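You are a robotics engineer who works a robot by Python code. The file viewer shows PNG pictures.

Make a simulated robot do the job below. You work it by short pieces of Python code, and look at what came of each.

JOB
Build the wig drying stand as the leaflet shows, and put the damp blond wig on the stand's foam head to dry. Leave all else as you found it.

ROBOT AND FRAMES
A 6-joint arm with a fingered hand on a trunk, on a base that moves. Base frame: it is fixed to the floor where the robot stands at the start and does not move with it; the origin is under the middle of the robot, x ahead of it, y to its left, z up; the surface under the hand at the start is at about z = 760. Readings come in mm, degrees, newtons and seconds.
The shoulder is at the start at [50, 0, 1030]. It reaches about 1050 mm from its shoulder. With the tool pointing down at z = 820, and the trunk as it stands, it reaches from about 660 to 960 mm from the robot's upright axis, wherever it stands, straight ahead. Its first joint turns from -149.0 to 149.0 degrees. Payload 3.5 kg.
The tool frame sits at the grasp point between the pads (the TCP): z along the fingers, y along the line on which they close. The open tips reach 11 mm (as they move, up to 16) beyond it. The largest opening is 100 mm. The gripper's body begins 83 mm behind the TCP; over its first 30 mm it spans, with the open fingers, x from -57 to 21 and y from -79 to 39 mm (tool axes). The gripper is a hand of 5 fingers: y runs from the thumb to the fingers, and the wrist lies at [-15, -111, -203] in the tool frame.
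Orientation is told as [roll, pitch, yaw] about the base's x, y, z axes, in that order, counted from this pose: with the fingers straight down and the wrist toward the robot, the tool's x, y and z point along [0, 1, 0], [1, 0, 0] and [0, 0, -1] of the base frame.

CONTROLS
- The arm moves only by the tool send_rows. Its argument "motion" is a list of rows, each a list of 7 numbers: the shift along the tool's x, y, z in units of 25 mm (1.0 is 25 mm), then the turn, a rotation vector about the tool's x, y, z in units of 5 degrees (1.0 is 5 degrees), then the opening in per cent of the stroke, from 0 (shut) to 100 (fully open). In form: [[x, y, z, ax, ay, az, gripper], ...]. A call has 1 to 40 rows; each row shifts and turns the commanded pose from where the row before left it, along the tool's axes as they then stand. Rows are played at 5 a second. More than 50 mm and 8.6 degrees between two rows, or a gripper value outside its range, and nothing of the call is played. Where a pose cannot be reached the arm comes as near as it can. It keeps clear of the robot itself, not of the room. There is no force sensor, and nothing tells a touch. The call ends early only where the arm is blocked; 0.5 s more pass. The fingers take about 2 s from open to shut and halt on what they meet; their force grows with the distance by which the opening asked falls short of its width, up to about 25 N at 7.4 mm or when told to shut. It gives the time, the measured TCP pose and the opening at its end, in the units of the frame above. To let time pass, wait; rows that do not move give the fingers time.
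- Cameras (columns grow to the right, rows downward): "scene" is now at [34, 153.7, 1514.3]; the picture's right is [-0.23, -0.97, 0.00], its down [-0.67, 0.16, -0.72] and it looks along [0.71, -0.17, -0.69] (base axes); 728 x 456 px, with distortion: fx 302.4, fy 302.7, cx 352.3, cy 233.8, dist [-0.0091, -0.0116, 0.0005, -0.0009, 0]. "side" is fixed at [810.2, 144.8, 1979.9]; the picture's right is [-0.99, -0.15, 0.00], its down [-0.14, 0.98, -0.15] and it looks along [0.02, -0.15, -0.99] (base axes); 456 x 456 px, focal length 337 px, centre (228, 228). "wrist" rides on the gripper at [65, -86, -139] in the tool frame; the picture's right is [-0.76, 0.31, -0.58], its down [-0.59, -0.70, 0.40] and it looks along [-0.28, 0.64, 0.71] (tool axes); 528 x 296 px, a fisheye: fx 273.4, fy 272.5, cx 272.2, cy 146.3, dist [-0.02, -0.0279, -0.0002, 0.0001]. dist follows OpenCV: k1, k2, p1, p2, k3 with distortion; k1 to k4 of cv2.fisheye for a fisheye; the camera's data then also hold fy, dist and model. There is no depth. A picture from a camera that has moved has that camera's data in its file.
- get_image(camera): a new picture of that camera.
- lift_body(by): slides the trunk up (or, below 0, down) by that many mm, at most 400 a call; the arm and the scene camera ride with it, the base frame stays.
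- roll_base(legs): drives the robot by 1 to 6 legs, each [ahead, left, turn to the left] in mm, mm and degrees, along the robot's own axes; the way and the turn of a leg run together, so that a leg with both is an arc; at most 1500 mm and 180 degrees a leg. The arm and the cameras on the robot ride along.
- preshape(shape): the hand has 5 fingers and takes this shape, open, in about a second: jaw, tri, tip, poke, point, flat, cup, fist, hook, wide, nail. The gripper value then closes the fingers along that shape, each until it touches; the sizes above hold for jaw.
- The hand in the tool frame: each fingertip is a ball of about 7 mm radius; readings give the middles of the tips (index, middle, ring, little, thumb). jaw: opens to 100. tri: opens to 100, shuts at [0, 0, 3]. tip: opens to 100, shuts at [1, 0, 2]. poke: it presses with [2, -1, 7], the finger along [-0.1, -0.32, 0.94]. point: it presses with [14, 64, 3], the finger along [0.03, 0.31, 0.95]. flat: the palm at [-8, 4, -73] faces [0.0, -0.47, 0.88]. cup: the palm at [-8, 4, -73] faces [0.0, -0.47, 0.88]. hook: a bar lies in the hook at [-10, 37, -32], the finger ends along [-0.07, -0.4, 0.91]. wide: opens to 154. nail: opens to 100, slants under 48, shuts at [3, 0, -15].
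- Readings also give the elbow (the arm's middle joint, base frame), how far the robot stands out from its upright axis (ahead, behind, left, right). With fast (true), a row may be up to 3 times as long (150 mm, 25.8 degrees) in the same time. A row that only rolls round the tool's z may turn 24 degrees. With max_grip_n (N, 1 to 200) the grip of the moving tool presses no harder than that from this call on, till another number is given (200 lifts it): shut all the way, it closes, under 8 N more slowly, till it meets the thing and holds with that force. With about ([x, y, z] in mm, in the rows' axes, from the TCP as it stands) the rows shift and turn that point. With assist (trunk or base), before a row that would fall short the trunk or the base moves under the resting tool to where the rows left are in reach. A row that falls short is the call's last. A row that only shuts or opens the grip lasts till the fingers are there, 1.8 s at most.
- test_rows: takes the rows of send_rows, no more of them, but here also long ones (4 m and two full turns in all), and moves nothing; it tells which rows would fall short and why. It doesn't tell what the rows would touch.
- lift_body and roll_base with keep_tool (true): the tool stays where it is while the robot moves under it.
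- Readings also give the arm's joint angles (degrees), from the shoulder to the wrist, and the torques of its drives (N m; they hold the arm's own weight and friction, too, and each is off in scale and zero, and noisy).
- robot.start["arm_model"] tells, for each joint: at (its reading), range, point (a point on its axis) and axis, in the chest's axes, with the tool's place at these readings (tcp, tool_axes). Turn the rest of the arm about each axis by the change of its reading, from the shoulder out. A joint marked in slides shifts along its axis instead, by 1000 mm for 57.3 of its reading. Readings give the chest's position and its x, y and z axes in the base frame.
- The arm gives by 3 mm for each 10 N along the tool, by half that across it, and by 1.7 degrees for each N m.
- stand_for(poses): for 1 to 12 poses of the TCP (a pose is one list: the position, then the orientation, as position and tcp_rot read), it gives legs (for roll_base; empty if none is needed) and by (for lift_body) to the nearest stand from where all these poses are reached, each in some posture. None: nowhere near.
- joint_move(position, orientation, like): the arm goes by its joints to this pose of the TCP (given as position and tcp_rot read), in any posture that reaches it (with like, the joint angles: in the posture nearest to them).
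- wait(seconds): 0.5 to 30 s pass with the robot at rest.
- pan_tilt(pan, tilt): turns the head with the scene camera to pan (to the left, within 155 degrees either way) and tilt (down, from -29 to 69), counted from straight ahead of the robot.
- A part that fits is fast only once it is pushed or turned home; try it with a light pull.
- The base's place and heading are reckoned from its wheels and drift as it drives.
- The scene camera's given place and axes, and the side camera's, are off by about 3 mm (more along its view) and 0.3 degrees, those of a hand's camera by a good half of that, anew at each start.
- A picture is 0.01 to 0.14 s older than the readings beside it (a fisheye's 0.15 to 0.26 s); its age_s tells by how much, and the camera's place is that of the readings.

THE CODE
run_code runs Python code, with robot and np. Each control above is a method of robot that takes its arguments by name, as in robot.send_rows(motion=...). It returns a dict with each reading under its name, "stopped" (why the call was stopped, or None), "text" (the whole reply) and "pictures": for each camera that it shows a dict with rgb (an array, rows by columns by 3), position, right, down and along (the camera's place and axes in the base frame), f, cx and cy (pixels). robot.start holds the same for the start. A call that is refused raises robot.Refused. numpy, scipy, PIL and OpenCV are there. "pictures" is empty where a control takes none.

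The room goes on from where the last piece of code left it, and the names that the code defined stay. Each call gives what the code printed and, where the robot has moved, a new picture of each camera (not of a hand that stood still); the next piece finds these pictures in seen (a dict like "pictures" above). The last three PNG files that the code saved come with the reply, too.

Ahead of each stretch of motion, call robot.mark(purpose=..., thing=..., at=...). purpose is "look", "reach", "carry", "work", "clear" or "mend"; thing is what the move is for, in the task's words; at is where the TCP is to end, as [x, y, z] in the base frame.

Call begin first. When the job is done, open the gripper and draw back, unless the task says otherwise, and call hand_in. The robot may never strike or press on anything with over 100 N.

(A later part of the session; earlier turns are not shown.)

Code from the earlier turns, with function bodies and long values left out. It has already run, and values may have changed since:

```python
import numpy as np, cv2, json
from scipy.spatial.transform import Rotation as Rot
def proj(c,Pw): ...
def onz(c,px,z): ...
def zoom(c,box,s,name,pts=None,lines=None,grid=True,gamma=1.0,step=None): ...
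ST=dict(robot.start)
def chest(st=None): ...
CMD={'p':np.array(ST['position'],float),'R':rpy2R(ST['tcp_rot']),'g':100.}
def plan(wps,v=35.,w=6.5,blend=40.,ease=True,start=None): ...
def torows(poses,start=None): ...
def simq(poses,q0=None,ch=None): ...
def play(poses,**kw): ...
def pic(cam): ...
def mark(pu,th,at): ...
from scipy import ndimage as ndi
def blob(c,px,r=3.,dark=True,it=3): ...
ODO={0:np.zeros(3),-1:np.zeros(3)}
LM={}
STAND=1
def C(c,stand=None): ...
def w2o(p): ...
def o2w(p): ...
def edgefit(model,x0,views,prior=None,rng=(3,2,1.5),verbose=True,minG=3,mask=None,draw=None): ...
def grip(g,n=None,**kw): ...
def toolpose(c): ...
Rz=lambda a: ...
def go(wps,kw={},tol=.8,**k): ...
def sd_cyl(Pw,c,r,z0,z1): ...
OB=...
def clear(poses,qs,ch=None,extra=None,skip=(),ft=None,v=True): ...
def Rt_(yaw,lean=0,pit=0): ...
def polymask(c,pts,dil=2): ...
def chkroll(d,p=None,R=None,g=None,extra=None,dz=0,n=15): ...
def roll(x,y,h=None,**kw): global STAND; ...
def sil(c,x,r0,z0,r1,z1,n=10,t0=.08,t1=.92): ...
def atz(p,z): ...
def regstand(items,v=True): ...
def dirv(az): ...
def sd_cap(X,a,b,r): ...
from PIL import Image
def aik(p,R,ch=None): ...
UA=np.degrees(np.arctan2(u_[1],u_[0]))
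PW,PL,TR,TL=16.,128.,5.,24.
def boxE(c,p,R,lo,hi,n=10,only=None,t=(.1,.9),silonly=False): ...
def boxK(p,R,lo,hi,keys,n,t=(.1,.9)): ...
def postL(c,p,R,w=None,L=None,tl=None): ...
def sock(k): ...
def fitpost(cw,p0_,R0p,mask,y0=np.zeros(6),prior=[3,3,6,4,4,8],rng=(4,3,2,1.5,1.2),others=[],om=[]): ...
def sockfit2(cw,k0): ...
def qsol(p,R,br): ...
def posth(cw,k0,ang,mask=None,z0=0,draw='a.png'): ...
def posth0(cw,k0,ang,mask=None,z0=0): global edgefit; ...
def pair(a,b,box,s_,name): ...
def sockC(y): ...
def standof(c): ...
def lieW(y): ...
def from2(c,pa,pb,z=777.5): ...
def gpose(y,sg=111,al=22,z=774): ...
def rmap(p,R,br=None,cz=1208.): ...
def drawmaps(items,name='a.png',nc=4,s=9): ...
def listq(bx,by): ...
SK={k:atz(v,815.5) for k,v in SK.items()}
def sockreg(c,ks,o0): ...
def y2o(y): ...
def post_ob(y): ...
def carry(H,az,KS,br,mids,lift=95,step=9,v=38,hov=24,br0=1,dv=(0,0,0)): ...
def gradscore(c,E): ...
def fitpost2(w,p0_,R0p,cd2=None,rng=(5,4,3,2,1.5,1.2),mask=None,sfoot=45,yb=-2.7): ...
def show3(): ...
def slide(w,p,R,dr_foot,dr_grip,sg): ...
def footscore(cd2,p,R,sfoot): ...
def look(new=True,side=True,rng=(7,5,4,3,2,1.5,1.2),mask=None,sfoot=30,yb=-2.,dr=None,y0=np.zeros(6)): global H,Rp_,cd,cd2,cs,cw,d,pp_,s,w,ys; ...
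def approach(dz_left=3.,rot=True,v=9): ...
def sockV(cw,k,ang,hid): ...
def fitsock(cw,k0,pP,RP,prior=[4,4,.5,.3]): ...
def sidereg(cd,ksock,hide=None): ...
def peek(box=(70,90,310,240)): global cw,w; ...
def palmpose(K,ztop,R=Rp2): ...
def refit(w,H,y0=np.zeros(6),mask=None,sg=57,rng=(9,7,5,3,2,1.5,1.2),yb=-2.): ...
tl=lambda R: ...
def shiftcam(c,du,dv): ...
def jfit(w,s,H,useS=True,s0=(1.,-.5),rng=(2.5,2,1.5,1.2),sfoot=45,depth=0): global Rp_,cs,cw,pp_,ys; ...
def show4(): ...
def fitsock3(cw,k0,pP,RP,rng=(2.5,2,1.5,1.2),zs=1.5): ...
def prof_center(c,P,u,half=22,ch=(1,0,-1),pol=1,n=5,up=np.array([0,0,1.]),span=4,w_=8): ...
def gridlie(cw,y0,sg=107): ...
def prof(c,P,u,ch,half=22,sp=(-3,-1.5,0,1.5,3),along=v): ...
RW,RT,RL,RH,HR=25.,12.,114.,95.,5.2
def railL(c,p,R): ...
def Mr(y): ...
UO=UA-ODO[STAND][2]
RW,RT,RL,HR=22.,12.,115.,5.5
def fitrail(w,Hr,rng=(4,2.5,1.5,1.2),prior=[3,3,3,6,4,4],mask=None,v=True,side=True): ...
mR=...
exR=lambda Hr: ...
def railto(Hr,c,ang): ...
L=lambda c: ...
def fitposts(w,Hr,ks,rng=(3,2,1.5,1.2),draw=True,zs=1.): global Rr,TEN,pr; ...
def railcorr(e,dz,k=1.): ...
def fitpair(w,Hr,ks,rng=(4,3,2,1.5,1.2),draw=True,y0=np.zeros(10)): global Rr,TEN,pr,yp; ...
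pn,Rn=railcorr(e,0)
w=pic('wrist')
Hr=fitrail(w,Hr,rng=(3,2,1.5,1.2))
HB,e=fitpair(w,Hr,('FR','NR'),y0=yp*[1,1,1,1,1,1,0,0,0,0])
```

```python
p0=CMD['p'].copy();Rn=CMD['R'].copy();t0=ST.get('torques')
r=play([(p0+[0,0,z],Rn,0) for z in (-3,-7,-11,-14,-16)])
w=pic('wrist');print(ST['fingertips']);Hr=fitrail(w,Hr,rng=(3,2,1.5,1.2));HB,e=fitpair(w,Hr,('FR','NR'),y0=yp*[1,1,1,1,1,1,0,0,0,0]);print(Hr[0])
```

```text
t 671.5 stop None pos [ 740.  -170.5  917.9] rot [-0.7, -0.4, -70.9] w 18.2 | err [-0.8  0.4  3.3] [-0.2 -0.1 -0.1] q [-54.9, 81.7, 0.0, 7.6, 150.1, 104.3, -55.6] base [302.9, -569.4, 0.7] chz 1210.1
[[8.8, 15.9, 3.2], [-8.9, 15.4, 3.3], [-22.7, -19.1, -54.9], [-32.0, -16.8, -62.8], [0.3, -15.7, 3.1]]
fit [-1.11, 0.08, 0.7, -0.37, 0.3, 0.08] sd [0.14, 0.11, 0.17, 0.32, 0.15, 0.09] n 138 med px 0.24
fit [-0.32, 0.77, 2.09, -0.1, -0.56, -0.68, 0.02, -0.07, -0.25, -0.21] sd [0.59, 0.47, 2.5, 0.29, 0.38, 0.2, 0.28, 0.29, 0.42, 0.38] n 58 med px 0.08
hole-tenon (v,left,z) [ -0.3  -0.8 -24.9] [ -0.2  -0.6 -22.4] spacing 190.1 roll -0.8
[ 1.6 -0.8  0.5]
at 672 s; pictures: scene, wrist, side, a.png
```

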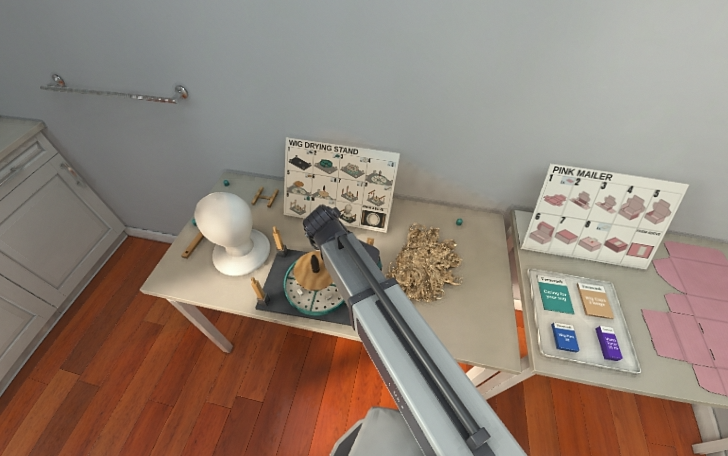

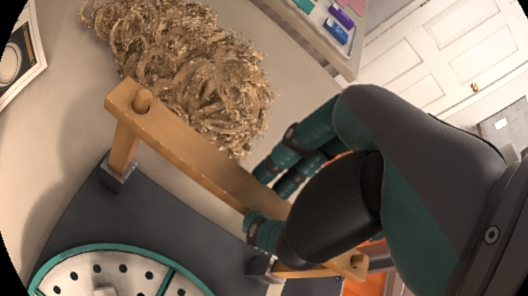

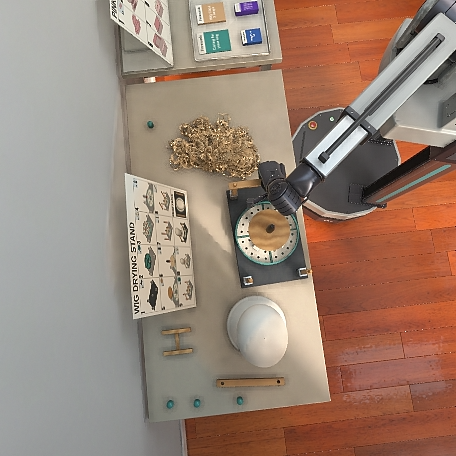

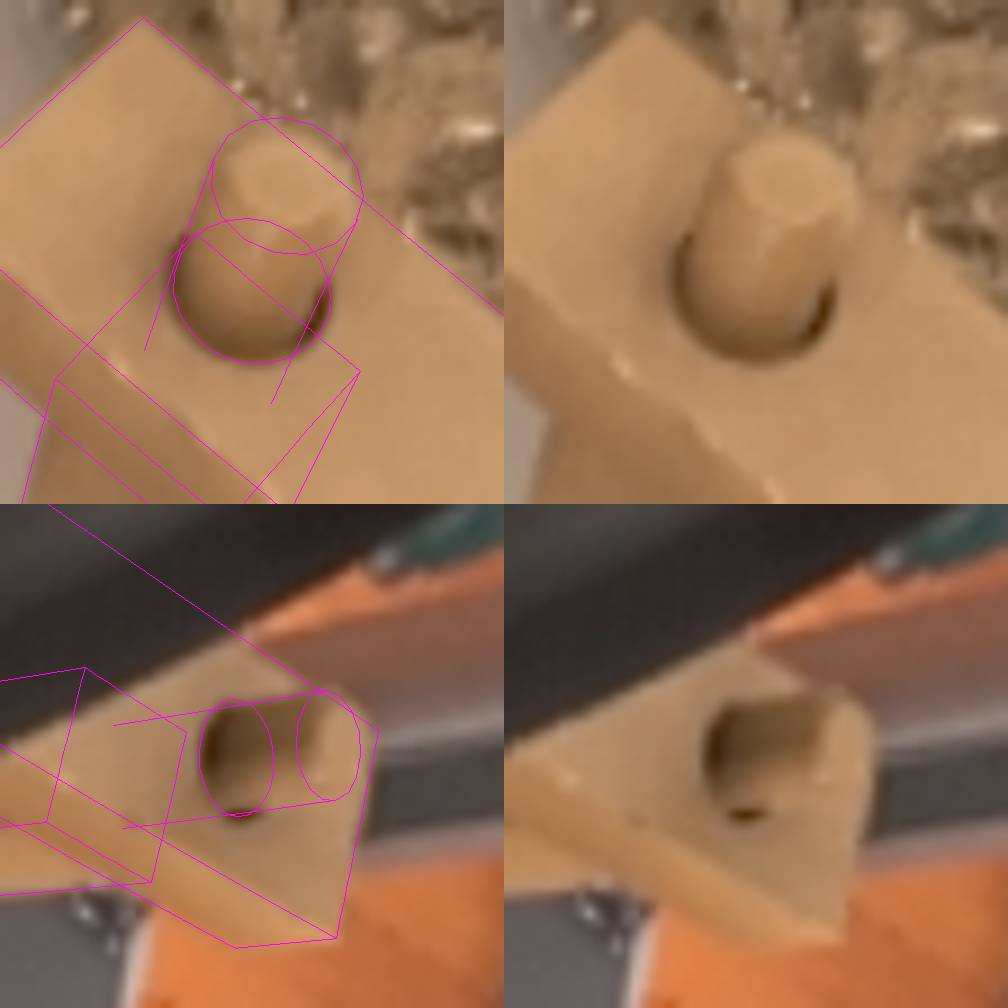

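```python
mark('clear','rail',CMD['p']+[0,0,70])
r=grip(40)
w=pic('wrist')
a_,b_=atz(SK['FR'],909),atz(SK['NR'],909);dd=(a_-b_)/190
OB['railR']=(lambda a,b:(lambda X:sd_cap(X,a,b,11)))(a_+dd*14,b_-dd*14)
print(ST.get('text','')[:10], {k:v_ for k,v_ in ST.items() if 'stand' in k or 'out' in k})
c0,Rc0=chest();bx,by,bh=ST['robot x, y, heading']
CAPW=np.array([[944,584,772],[856,568,772],[714,538,772],[1188,-388,772.]])
rA=w2o(np.array([682,477,772.]));rT=atz((sock('FL')+sock('NL'))/2,940)
def bestyaw(p,ch,yaws=range(-180,180,15)):
    return max(((m,y_,br) for y_ in yaws for br,(q,m) in enumerate(aik(p,Rt_(y_),ch))))
def edge(bo):
    P=o2w(np.array([[bo[0],bo[1],0]]))[0];n=dirv(14.6);return -(P-np.array([721,-696,0]))@n
for X in (200,230,260):
  for Y in (-300,-250,-200,-150,-100):
    ch=(c0+[X-bx,Y-by,0],Rc0);chl=(c0+[X-bx,Y-by,-150],Rc0)
    f=lambda t:'%d/%d'%(t[0],t[1])
    print(X,Y,'edge %d'%edge((X,Y)),'railA',[round(max(m for q,m in aik(rA,Rt_(11.8+s_),ch))) for s_ in(-90,90)],'place',[round(max(m for q,m in aik(rT,Rt_(UO+s_),ch))) for s_ in(-90,90)],
      'c4',f(bestyaw(w2o(CAPW[3]),ch)),f(bestyaw(w2o(CAPW[3]),chl)),'c3',f(bestyaw(w2o(CAPW[2]),ch)),[k+' '+f(bestyaw(atz(sock(k),945),ch)) for k in SK])
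```

```text
t 673.2 stop None pos [ 741.1 -170.2  915.5] rot [-0.7, -0.4, -70.9] w 40.2 | err [0.3 0.7 0.9] [-0.2 -0.1 -0.1] q [-54.9, 81.6, 0.0, 7.6, 150.2, 104.2, -55.6] base [302.9, -569.4, 0.7] chz 1209.9
tips [[7.5, 27.4, 4.3], [-7.5, 27.2, 4.2], [-24.3, -16.7, -40.5], [-32.6, -16.0, -50.1], [-0.1, -28.3, 2.8]]
time_s: 67 {'stands out': [496.0, 335.0, 561.0, 310.0], "joints allow a turn about the tool's z of": [30.0, -70.0], 'out of reach, approached as far as the arm can': "row 18 (row 18: the arm would meet the robot's body; short by 0.0 mm and 7.0 degrees)"}
200 -300 edge 410 railA [-108, -24] place [9, 41] c4 -36/-15 -20/-15 c3 -40/60 ['FL 46/90', 'FR 41/75', 'NL 19/135', 'NR 7/135']
200 -250 edge 396 railA [-83, -2] place [10, 27] c4 -38/-15 -22/-15 c3 -16/60 ['FL 45/90', 'FR 38/75', 'NL 16/150', 'NR 5/135']
200 -200 edge 382 railA [-57, 20] place [12, 14] c4 -42/-15 -26/-15 c3 7/45 ['FL 45/90', 'FR 39/60', 'NL 7/165', 'NR 4/120']
200 -150 edge 368 railA [-33, 33] place [15, 2] c4 -47/-15 -32/-15 c3 31/45 ['FL 34/90', 'FR 42/60', 'NL 0/-180', 'NR 5/120']
200 -100 edge 353 railA [-8, 32] place [-1, -7] c4 -54/-30 -39/-30 c3 33/90 ['FL 30/105', 'FR 39/60', 'NL -3/-165', 'NR 8/105']
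230 -300 edge 382 railA [-102, -15] place [8, 29] c4 -19/-15 -3/-15 c3 -32/60 ['FL 45/90', 'FR 39/75', 'NL 20/150', 'NR 2/150']
230 -250 edge 367 railA [-76, 8] place [9, 13] c4 -22/-15 -5/-15 c3 -8/60 ['FL 45/90', 'FR 37/75', 'NL 10/165', 'NR 0/150']
230 -200 edge 353 railA [-50, 30] place [11, -2] c4 -26/-15 -9/-15 c3 15/60 ['FL 37/105', 'FR 36/75', 'NL 3/-180', 'NR -1/150']
230 -150 edge 339 railA [-25, 33] place [8, -14] c4 -31/-15 -15/-15 c3 33/75 ['FL 34/105', 'FR 32/75', 'NL -1/-165', 'NR 0/135']
230 -100 edge 325 railA [-1, 32] place [-13, -23] c4 -38/-30 -22/-30 c3 33/0 ['FL 26/105', 'FR 32/60', 'NL -15/-150', 'NR 3/120']
260 -300 edge 353 railA [-96, -7] place [7, 16] c4 -3/-15 13/-15 c3 -25/60 ['FL 45/90', 'FR 33/90', 'NL 14/165', 'NR -3/-180']
260 -250 edge 339 railA [-70, 17] place [8, -1] c4 -5/-15 11/-15 c3 0/60 ['FL 40/105', 'FR 30/90', 'NL 6/-180', 'NR -7/-180']
260 -200 edge 324 railA [-44, 34] place [10, -16] c4 -9/-15 7/-15 c3 23/60 ['FL 32/105', 'FR 27/90', 'NL 0/-165', 'NR -9/165']
260 -150 edge 310 railA [-19, 33] place [-3, -29] c4 -15/-15 1/-15 c3 33/90 ['FL 26/120', 'FR 26/75', 'NL -11/-150', 'NR -7/165']
260 -100 edge 296 railA [7, 31] place [-25, -39] c4 -22/-30 -6/-30 c3 33/105 ['FL 23/120', 'FR 29/75', 'NL -29/-150', 'NR -3/150']
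at 673 s; pictures: scene, wrist, side
```

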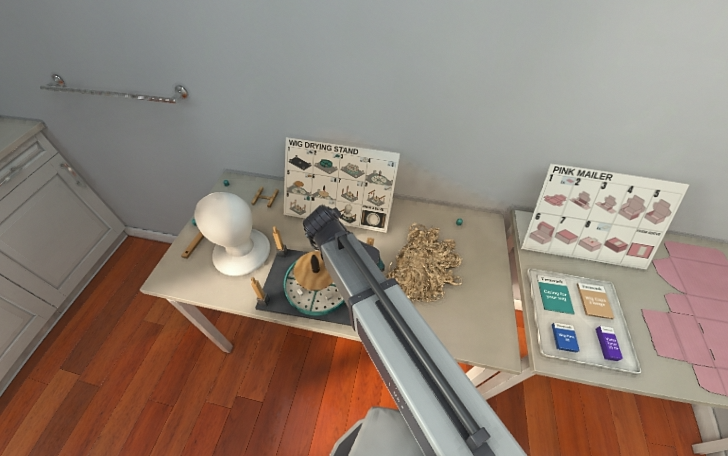

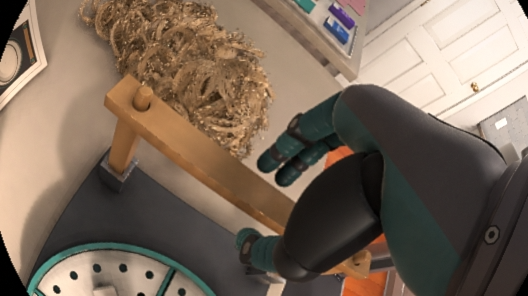

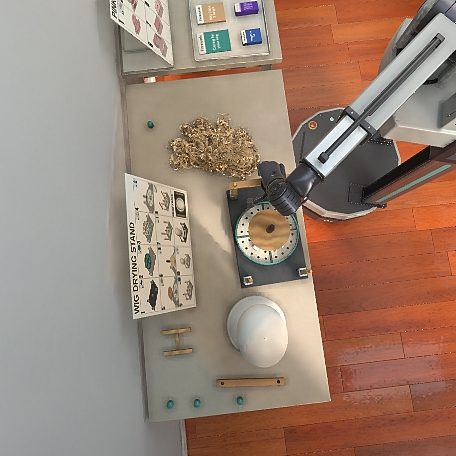

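```python
BW=np.array([80,415,0.]);Bo=w2o(BW);print(Bo)
dB=Bo[:2]-[bx,by]
rAh=w2o(np.array([682,477,1085.]));hA=9.8-ODO[STAND][2];Rg=Rt_(hA-90)
prel=rAh-[dB[0],dB[1],0];p0,R0_=CMD['p'].copy(),CMD['R'].copy()
ps=plan([(p0+[0,0,45],R0_,40),(p0+[70,-120,125],R0_,40),(prel,Rg,40)],v=45,w=6,blend=50);qs,e=simq(ps);b=clear(ps,qs);print(e.max(),np.round(qs[[0,3,6,-1]]),len(ps))
print(robot.test_rows(motion=torows(ps))['text'][:60])
chkroll(dB,prel,Rg,40,n=40)
ch=(c0+[dB[0],dB[1],0],Rc0)
for nm,p,R in (('hov',atz(rAh,840),Rg),('pick',atz(rAh,771),Rg),('pl+',atz(rT,1075),Rt_(UO-90)),('pl',atz(rT,915),Rt_(UO-90))):
    print('   ',nm,[(np.round(q[[0,1,3,4,5,6]]).tolist(),round(m)) for q,m in aik(p,R,ch)],{k:v_ for k,v_ in clear([(p,R,30)],[aik(p,R,ch)[0][0]],ch=ch,v=False).items() if v_[0]<60})
for t in np.linspace(0,1,5):print(round(edge(np.array([bx,by])+dB*t)),end=' ')
```

```text
[ 63.  406.2   0. ]
clear {'railR': (17, 0, 12)}
2.264527487549906e-11 [[-55.  83.   0.   8. 150. 106. -56.]
 [-47.  90.   0.   5. 146. 108. -67.]
 [-35.  95.   0.   4. 144. 105. -78.]
 [-20.  98.   0.   4. 143. 101. -88.]] 11
every row is in reach
fingertips at the last pose, as now be
roll clear {'head': (50, np.float64(0.79), 11)}
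    hov [([-20.0, 73.0, 5.0, 143.0, 81.0, -73.0], 21), ([-20.0, 73.0, 5.0, -37.0, -81.0, 107.0], 34)] {'head': (44, 0, 2), 'railA': (58, 0, 12)}
    pick [([-20.0, 67.0, 7.0, 142.0, 76.0, -69.0], 22), ([-20.0, 67.0, 7.0, -38.0, -76.0, 111.0], 29)] {'table': (-1, 0, 11), 'head': (45, 0, 17), 'railA': (2, 0, 12)}
    pl+ [([21.0, 97.0, 2.0, 151.0, 74.0, -128.0], 13), ([21.0, 97.0, 2.0, -29.0, -74.0, 52.0], 23)] {}
    pl [([21.0, 80.0, 3.0, 147.0, 59.0, -118.0], 17), ([21.0, 80.0, 3.0, -33.0, -59.0, 62.0], 25)] {'head': (33, 0, 9), 'postNL': (47, 0, 20)}
389 377 365 353 340
at 673 s; pictures: scene, wrist, side
```

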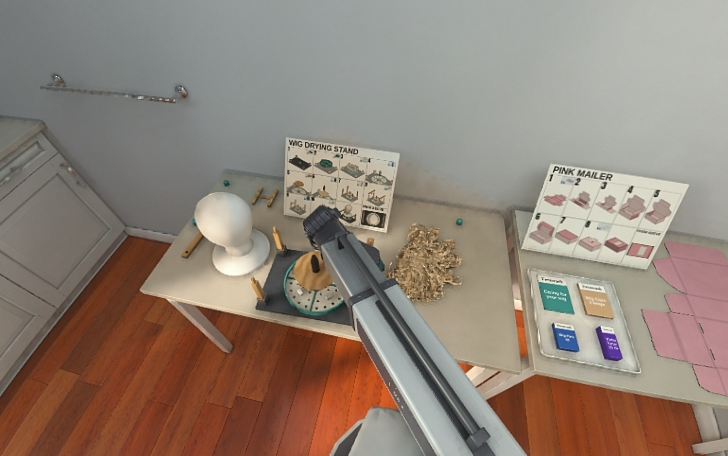

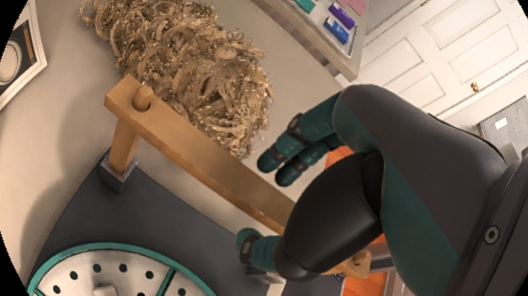

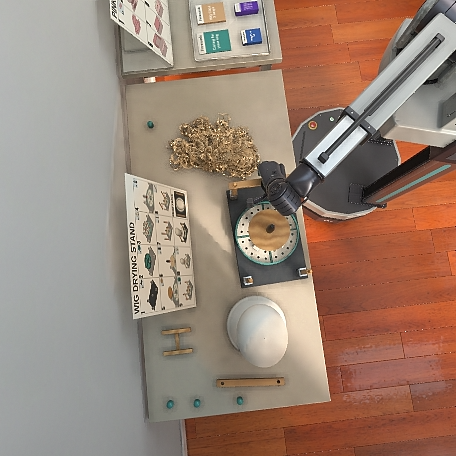

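```python
mark('clear','rail',prel)
r=play(ps)
mark('reach','rail',atz(rAh,771))
r=roll(bx+dB[0]*.99,by+dB[1]*.985)
robot.pan_tilt(pan=-8,tilt=54)
s=pic('scene');d=pic('side');w=pic('wrist');cs=C(s)
zoom(cs,(300,200,520,360),5,'a.png',pts=np.array([atz(sock(k),927) for k in SK]),grid=True)
```

```text
t 676.1 stop None pos [ 901.5 -486.8 1086.8] rot [-0.1, -0.1, -77.9] w 40.2 | err [-0.8 -0.6  1.8] [-0.1  0.1  0.3] q [-19.5, 98.4, 0.0, 4.2, 142.4, 101.7, -88.8] base [302.9, -569.4, 0.7] chz 1208.8
t 682.1 stop None pos [ 663.9  502.2 1087.3] rot [-0.2, -0.4, -76.8] w 40.2 | err [0. 0. 0.] [0. 0. 0.] q [-19.5, 98.4, 0.0, 4.3, 142.4, 101.6, -88.8] base [62.0, 405.7, 1.7] chz 1208.4
cmd [ 664.2  502.4 1087.1] [ -0.1  -0.2 -76.7] shift [ 0.3  0.2 -0.2] meas-cmd [-0.3 -0.2  0.2] [-0.2  0.  -0.1]
at 684 s; pictures: scene, wrist, side, a.png
```

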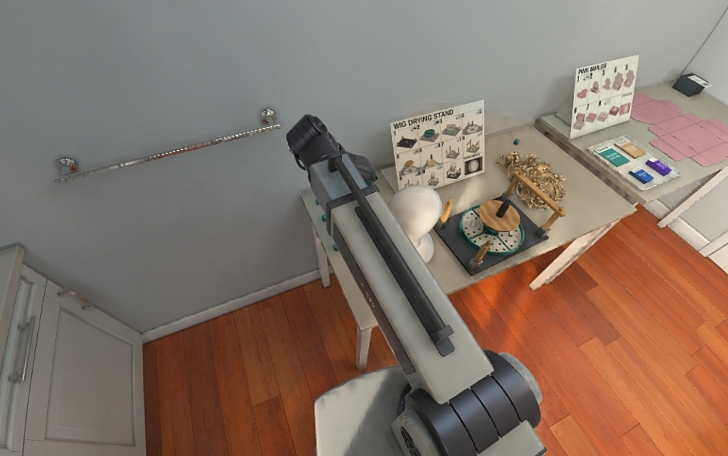

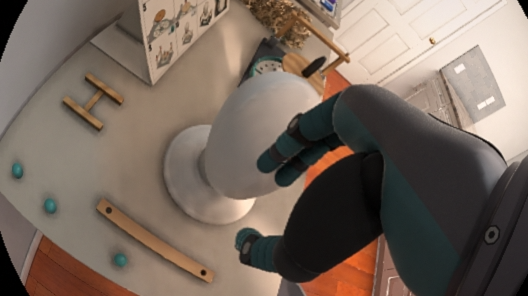

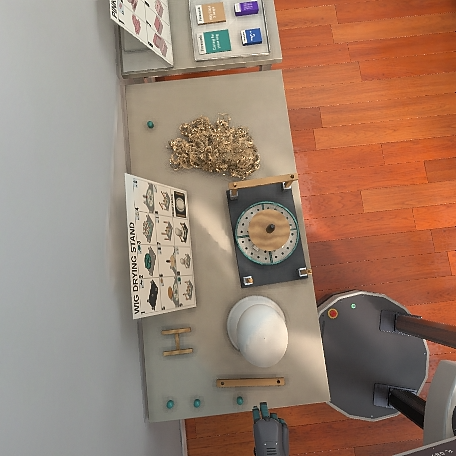

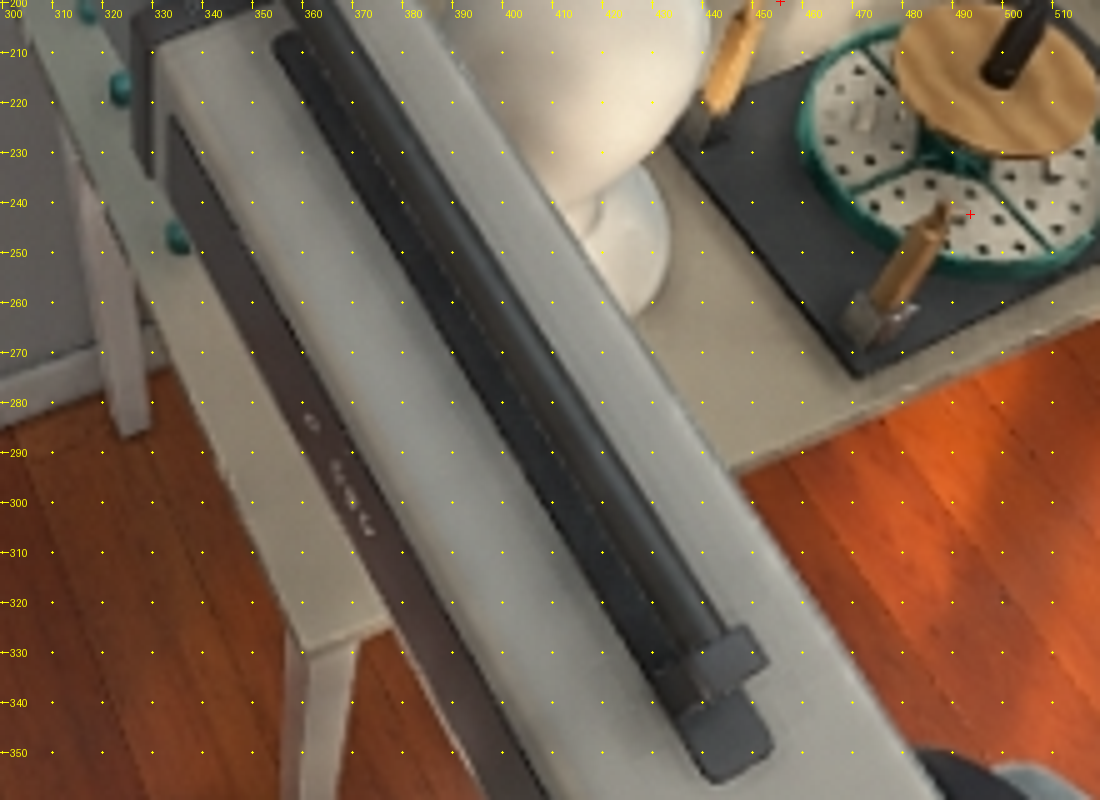

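```python
cw=C(w)
zoom(cs,(430,155,580,275),7,'a.png',pts=np.array([atz(sock(k),927) for k in SK]),grid=True)
zoom(cw,(0,150,240,296),5,'b.png',grid=True)
cd=C(d);print([o2w(onz(cd,blob(cd,p_,2.2),773)[None])[0] for p_ in ((221,383),(279,382))],LM['rAn'],LM['rAf'])
```

```text
[array([776.3, 493. , 773. ]), array([589. , 459.8, 773. ])] [588.5 460.7 772. ] [776.1 493.2 772. ]
at 684 s; pictures: a.png, b.png
```

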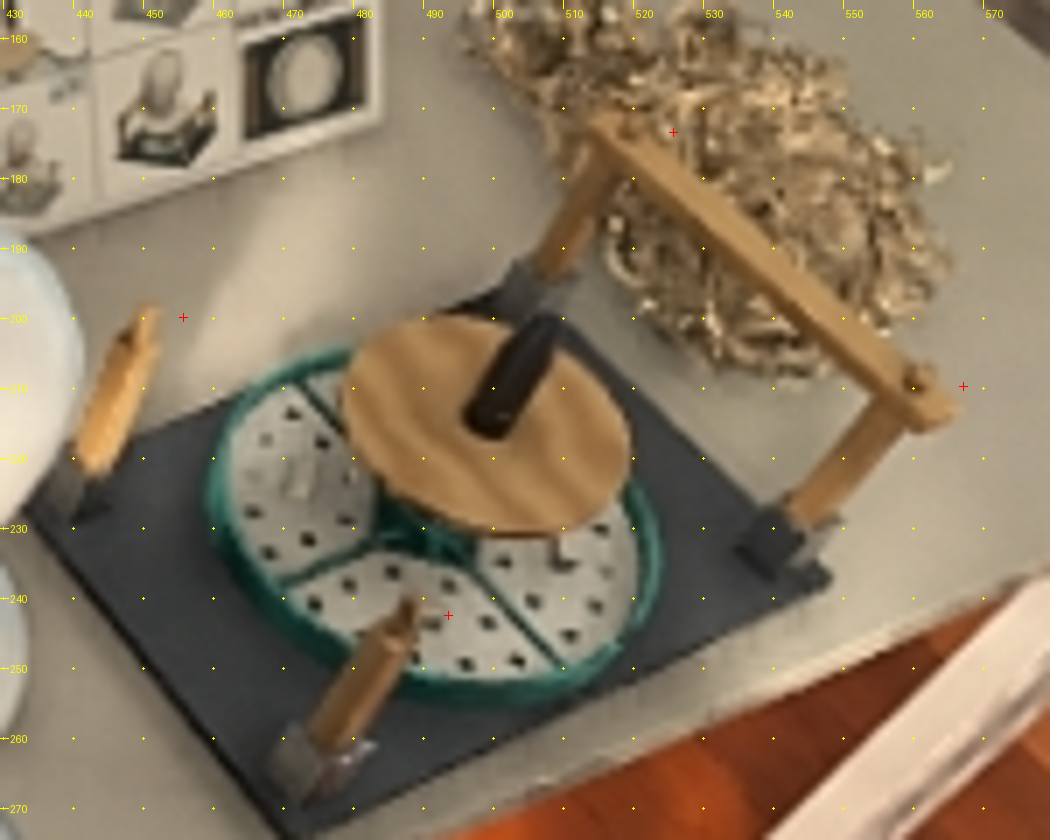

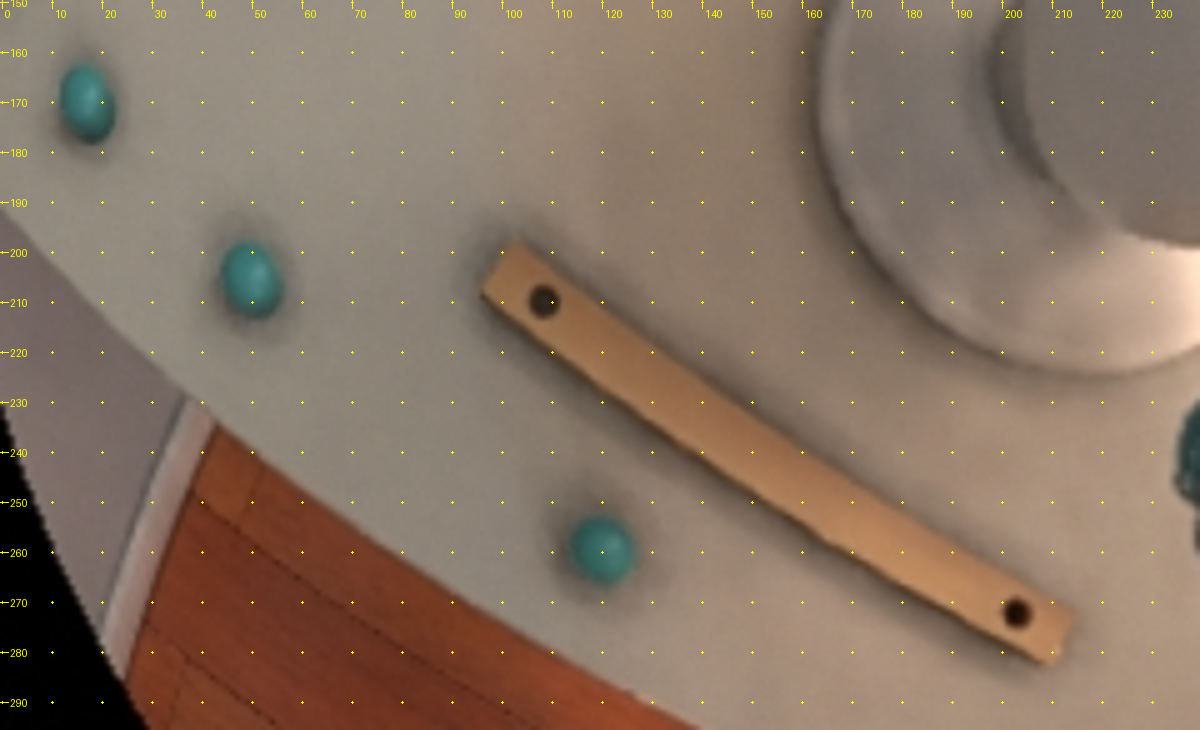

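```python
hf=blob(cw,(108.3,209.7),4);hn=blob(cw,(202.8,272),4)
ODO[STAND]=regstand([(s,atz(SK['FL'],927),(450.7,199.2)),(s,atz(SK['NL'],927),(488.2,240.8)),(s,atz(SK['NR'],927),(561.6,207.6)),(w,atz(LM['rAf'],773.5),hf),(w,atz(LM['rAn'],773.5),hn)])
UO=UA-ODO[STAND][2];print(UO)
hB=np.array([onz(cw,hn,773.5),onz(cw,hf,773.5)]);cB=hB.mean(0);hdg=np.degrees(np.arctan2(*(hB[1]-hB[0])[1::-1]));print(cB,hdg,np.linalg.norm(hB[1]-hB[0]))
cd=C(d)
cpx=[(17,170),(50,205.3),(120,259.6)];dpx=[(169.5,404),(197,403),(240,401)]
def greenblob(c,px,r):
    im=c['rgb'].astype(float);g=im[...,1]-im[...,0];x,y=px
    for i in range(3):
        xs,ys=np.meshgrid(np.arange(-r,r+.01,.5),np.arange(-r,r+.01,.5));v_=ndi.map_coordinates(g,[ys+y,xs+x],order=1);w_=(v_>v_.max()*.4)*1.
        x+=(w_*xs).sum()/w_.sum();y+=(w_*ys).sum()/w_.sum()
    return x,y
for a,b in zip(cpx,dpx):
    a=greenblob(cw,a,11);b=greenblob(cd,b,6);print(o2w(np.array([onz(cw,a,775),onz(cd,b,775)])).round(1).tolist())
for i in range(4):OB['cap%d'%(i+1)]=(lambda c:(lambda X:sd_cyl(X,c,12,760,790)))(CAPW[i].copy())
Rg=Rt_(hdg-90);pg=atz(cB,771.5)
ps=plan([(pg+[0,0,70],Rg,36)],v=45);qs,e=simq(ps);b=clear(ps,qs);b=clear([(pg,Rg,34)],[qsol(pg,Rg,0)])
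```

```text
odo [-6.33, -29.08, -2.48] [-0.3 -0.5 -0.2  0.2 -0.4  0.3  0.1 -0.5  0.5  0.1]
19.50683281160475
[666.9 505.6 773.5] 12.46440681459639 189.20452590269088
[[938.3, 586.0, 775.0], [939.6, 582.9, 775.0]]
[[850.3, 569.5, 775.0], [850.9, 567.1, 775.0]]
[[709.0, 540.7, 775.0], [709.7, 539.3, 775.0]]
clear {'head': (40, 4, 17)}
clear {'table': (0, 0, 11), 'head': (44, 0, 17), 'railA': (4, 0, 12), 'cap3': (24, 0, 14)}
at 684 s; pictures: none, as the robot has not moved
```

```python
pg=atz(cB,772)
mark('reach','rail',pg)
r=go([(pg+[0,0,90],Rg,38),(pg+[0,0,24],Rg,36),(pg,Rg,34)],v=42)
w=pic('wrist');cw=C(w);print(ST['fingertips'])
zoom(cw,(90,60,400,296),3.4,'a.png',lines=railL(cw,cB,Rz(hdg)),grid=False)
```

```text
t 686.0 stop None pos [668.  506.2 770.8] rot [0.1, -0.1, -77.2] w 36.5 | err [ 1.1  0.6 -1.2] [-0.1 -0.1  0.3] q [-19.8, 67.0, 0.0, 6.9, 142.4, 76.8, -69.1] base [62.1, 405.5, 1.7] chz 1209.4
[[7.7, 24.5, 3.7], [-8.6, 24.5, 3.2], [-23.0, -17.3, -40.5], [-33.3, -15.4, -49.4], [0.0, -24.2, 2.3]]
at 686 s; pictures: scene, wrist, side, a.png
```

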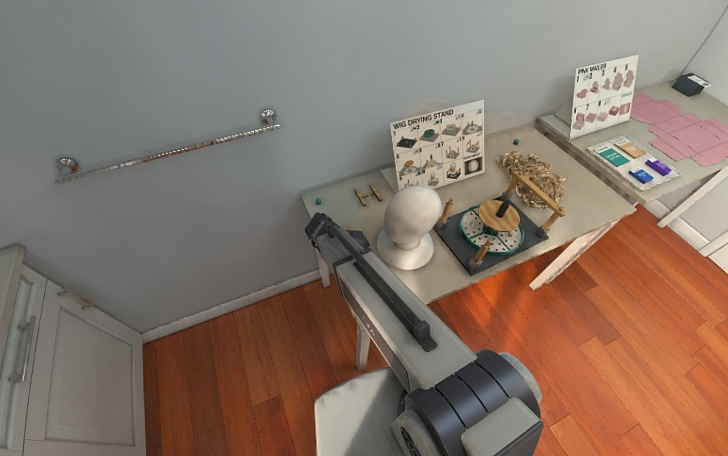

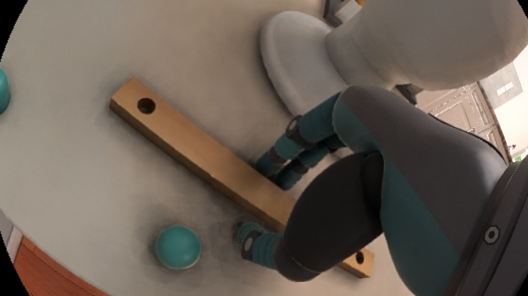

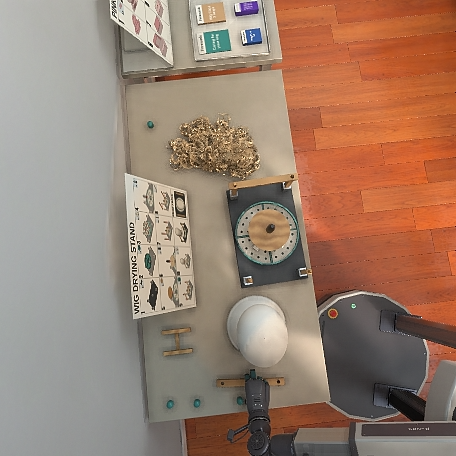

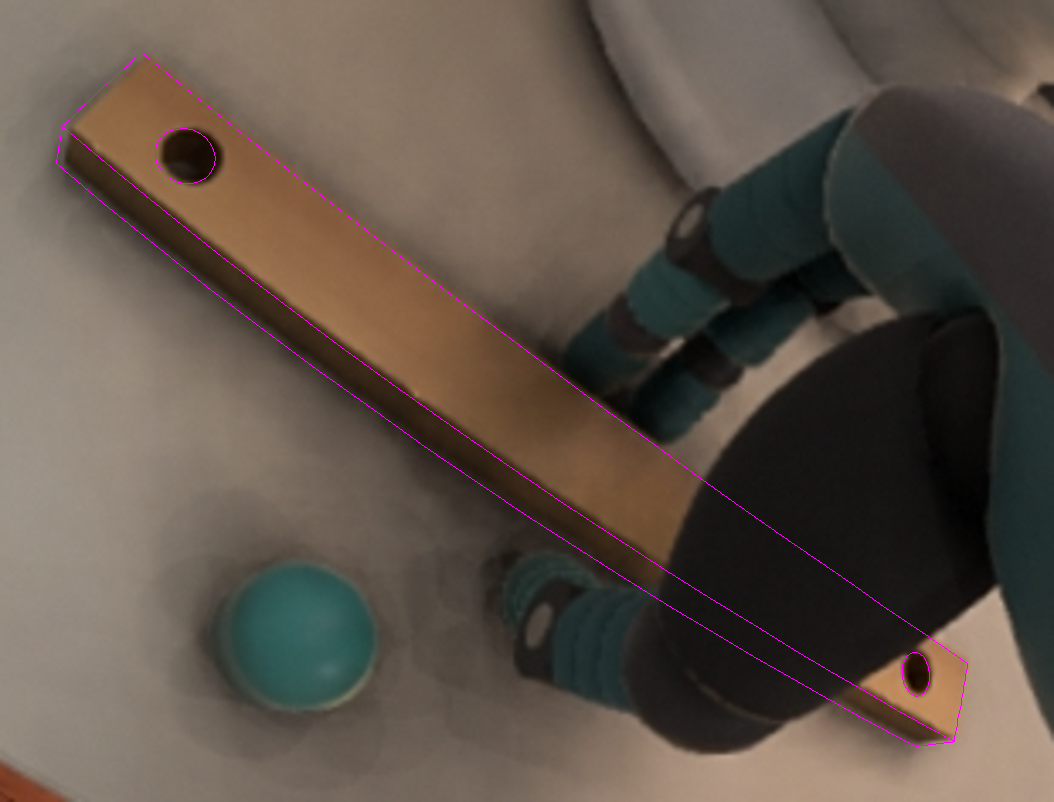

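```python
wC3=w;sH=pic('scene')
r=play([(pg+[0,0,2.5],Rg,30)],max_grip_n=14)
r=grip(0,14)
zg=ST['position'][2];Hr=(Rg.T@(cB-np.array(ST['position'])),Rg.T@Rz(hdg))
OB.pop('railA',None)
cT=atz((sock('FL')+sock('NL'))/2,927+12+14);pb,Rb=railto(Hr,cT,UO);print(pb)
lf=dirv(UO+90)
ps=plan([(pg+[0,0,22],Rg,0),(atz(pg,1000)+lf*0,Rg,0),(atz(pg*.72+pb*.28,1082),Rb,0),(atz(pg*.2+pb*.8,1082),Rb,0),(pb+[0,0,50],Rb,0),(pb,Rb,0)],v=44,w=6,blend=45)
ps=[(pg+[0,0,6],Rg,0)]+ps
qs,e=simq(ps);b=clear(ps,qs,extra=exR(Hr));print(e.max(),np.round(qs[-1]),np.round(qs).max(0),np.round(qs).min(0),len(ps))
tx=robot.test_rows(motion=torows(ps[:40]))['text'][:60];print(tx)
```

```text
t 686.8 stop None pos [668.6 505.6 772.7] rot [-0.1, -0.1, -77.7] w 27.8 | err [ 1.7 -0.  -1.8] [-0.1  0.1 -0.2] q [-19.8, 67.1, 0.0, 6.9, 142.4, 77.2, -68.8] base [62.1, 405.5, 1.7] chz 1209.2
t 688.7 stop None pos [666.7 505.7 772.4] rot [0.0, -0.1, -77.7] w 18.6 | err [-0.2  0.1 -2.1] [-0.1 -0.  -0.2] q [-19.8, 67.1, 0.0, 6.9, 142.4, 77.2, -68.8] base [62.1, 405.5, 1.7] chz 1209.2
tips [[8.2, 13.7, 2.9], [-8.3, 13.9, 3.9], [-23.5, -20.2, -52.3], [-31.9, -18.0, -59.9], [0.2, -18.0, 0.9]]
[648.9 138.7 951.9]
clear {'table': (0, 0, 35), 'head': (35, 11, 37), 'postFL': (5, 18, 41), 'postNL': (8, 18, 34), 'cap3': (30, 0, 14)}
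1.5206022241908986e-11 [  21.   84.    0.    2.  148.   63. -119.] [ 21.  99.   0.   7. 149.  94. -69.] [ -20.   68.    0.    1.  142.   63. -122.] 19
every row is in reach
fingertips at the last pose, as now be
at 689 s; pictures: scene, wrist, side
```

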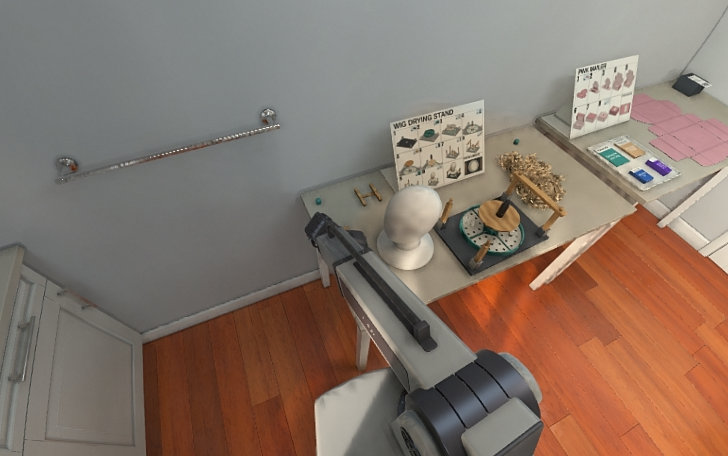

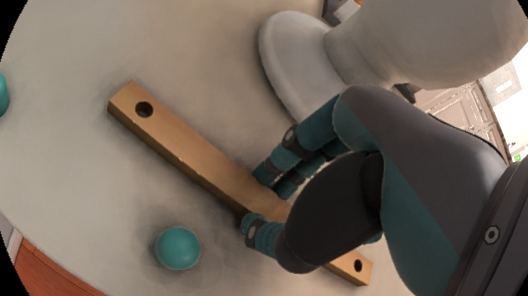

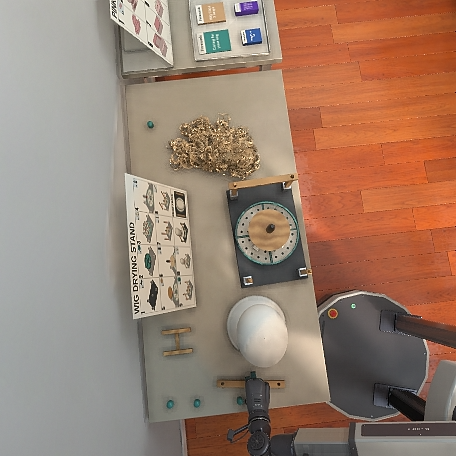

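```python
w=pic('wrist');Hr=fitrail(w,Hr,rng=(7,5,3,2,1.5,1.2));print(Hr[0],Rot.from_matrix(Hr[1]@(Rg.T@Rz(hdg)).T).as_rotvec(degrees=True))
pb,Rb=railto(Hr,cT,UO)
ps=[(pg+[0,0,6],Rg,0)]+plan([(pg+[0,0,22],Rg,0),(atz(pg,1000),Rg,0),(atz(pg*.72+pb*.28,1086)+[12,0,0],Rb,0),(atz(pg*.2+pb*.8,1086)+[12,0,0],Rb,0),(pb+[0,0,50],Rb,0),(pb,Rb,0)],v=44,w=6,blend=45,start=(pg+[0,0,6],Rg,0))
qs,e=simq(ps);b=clear(ps,qs,extra=exR(Hr))
tx=robot.test_rows(motion=torows(ps[:40]))['text'][:60];print(tx)
if 'every row' in tx and b['head'][0]>30 and np.linalg.norm(Hr[0])<7:
    mark('carry','rail',pb+[0,0,-38])
    r=play(ps)
    w=pic('wrist');Hr=fitrail(w,Hr);print(Hr[0]);HB,e=fitpair(w,Hr,('FL','NL'),rng=(6,4,3,2,1.5,1.2))
```

```text
fit [-1.32, 2.64, -0.41, 1.75, 0.42, -1.86] sd [0.1, 0.08, 0.14, 0.2, 0.11, 0.07] n 171 med px 0.11
[-1.2 -2.6 -0.7] [ 1.7 -0.4  1.9]
clear {'table': (-1, 0, 44), 'head': (39, 11, 37), 'postFL': (5, 18, 41), 'postNL': (8, 18, 34), 'cap3': (29, 0, 41)}
every row is in reach
fingertips at the last pose, as now be
t 693.7 stop None pos [653.4 136.9 952.2] rot [0.4, -2.0, -68.6] w 18.7 | err [ 2.3  0.2 -0.2] [-0.2 -0.1  0. ] q [20.9, 83.5, 0.0, 1.8, 147.0, 60.2, -119.7] base [62.1, 405.5, 1.7] chz 1209.2
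fit [0.05, -0.07, 0.17, 0.06, 0.78, 1.03] sd [0.14, 0.09, 0.15, 0.27, 0.13, 0.08] n 172 med px 0.22
[-1.1 -2.5 -0.9]
fit [-1.03, -0.78, 2.5, 0.21, 0.01, 0.36, 0.21, 0.22, -0.05, -0.02] sd [0.47, 0.47, 0.56, 0.27, 0.21, 0.2, 0.32, 0.28, 0.26, 0.23] n 113 med px 0.10
hole-tenon (v,left,z) [2.1 2.2 9.5] [ 2.4 -1.1 12. ] spacing 190.3 roll -0.1
at 694 s; pictures: scene, wrist, side, a.png
```

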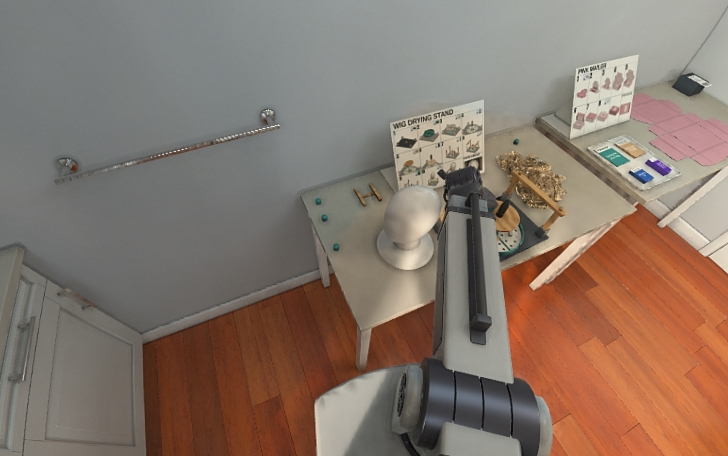

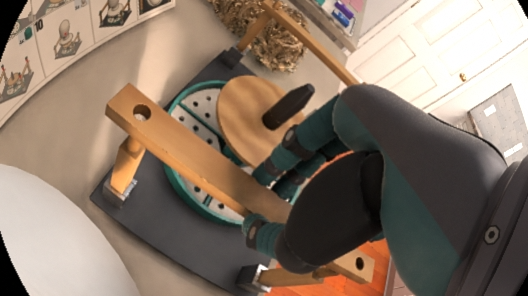

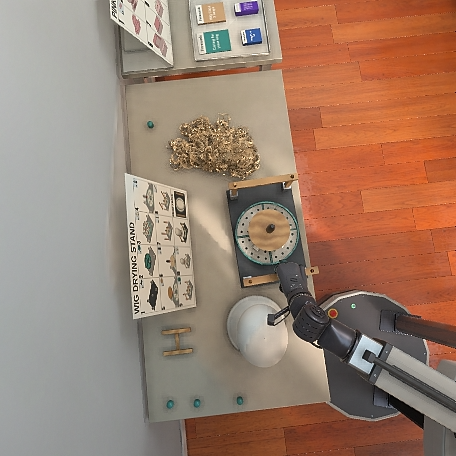

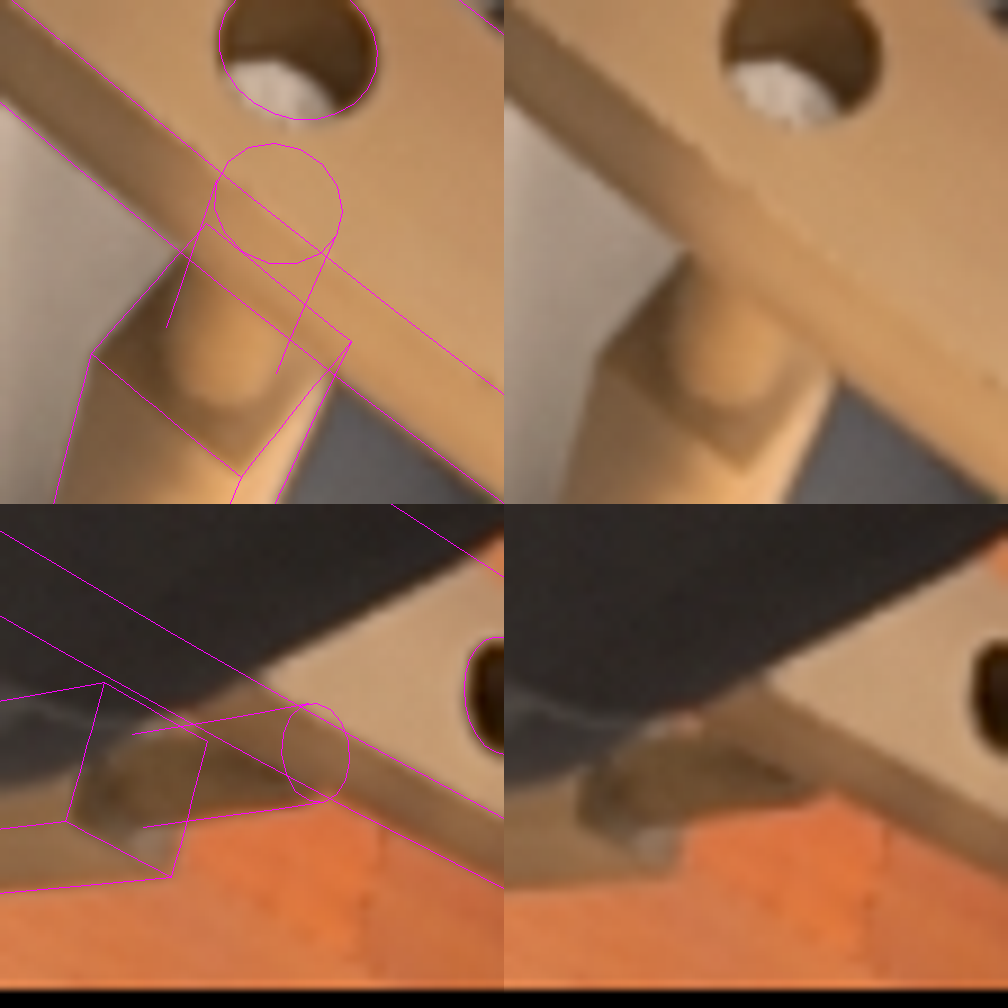

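```python
mark('work','rail',CMD['p']+[0,0,-38])
pn,Rn=railcorr(e,-8.5);pn[:2]+=(np.array(ST['position'])-CMD['p'])[:2]*.75
r=go([(pn,Rn,0)],v=5)
w=pic('wrist');Hr=fitrail(w,Hr,rng=(2,1.5,1.2));HB,e=fitpair(w,Hr,('FL','NL'),y0=yp*[1,1,1,1,1,1,0,0,0,0])
```

```text
t 694.7 stop None pos [651.9 134.9 945. ] rot [1.1, -1.7, -69.3] w 18.4 | err [ 1.  -0.7  1.1] [0.1 0.1 0.3] q [21.2, 82.6, 0.0, 1.8, 147.0, 59.2, -118.4] base [62.1, 405.5, 1.7] chz 1209.2
fit [-0.16, 0.27, -0.27, -0.26, 0.08, 1.02] sd [0.15, 0.09, 0.14, 0.27, 0.13, 0.08] n 168 med px 0.18
fit [-0.42, -0.56, 1.07, 0.35, 0.09, 0.34, 0.14, 0.23, -0.0, -0.09] sd [0.48, 0.41, 0.54, 0.24, 0.22, 0.18, 0.27, 0.27, 0.25, 0.24] n 113 med px 0.10
hole-tenon (v,left,z) [0.5 1.5 3.9] [ 1.1 -2.4  4. ] spacing 190.6 roll -0.1
at 695 s; pictures: scene, wrist, side, a.png
```

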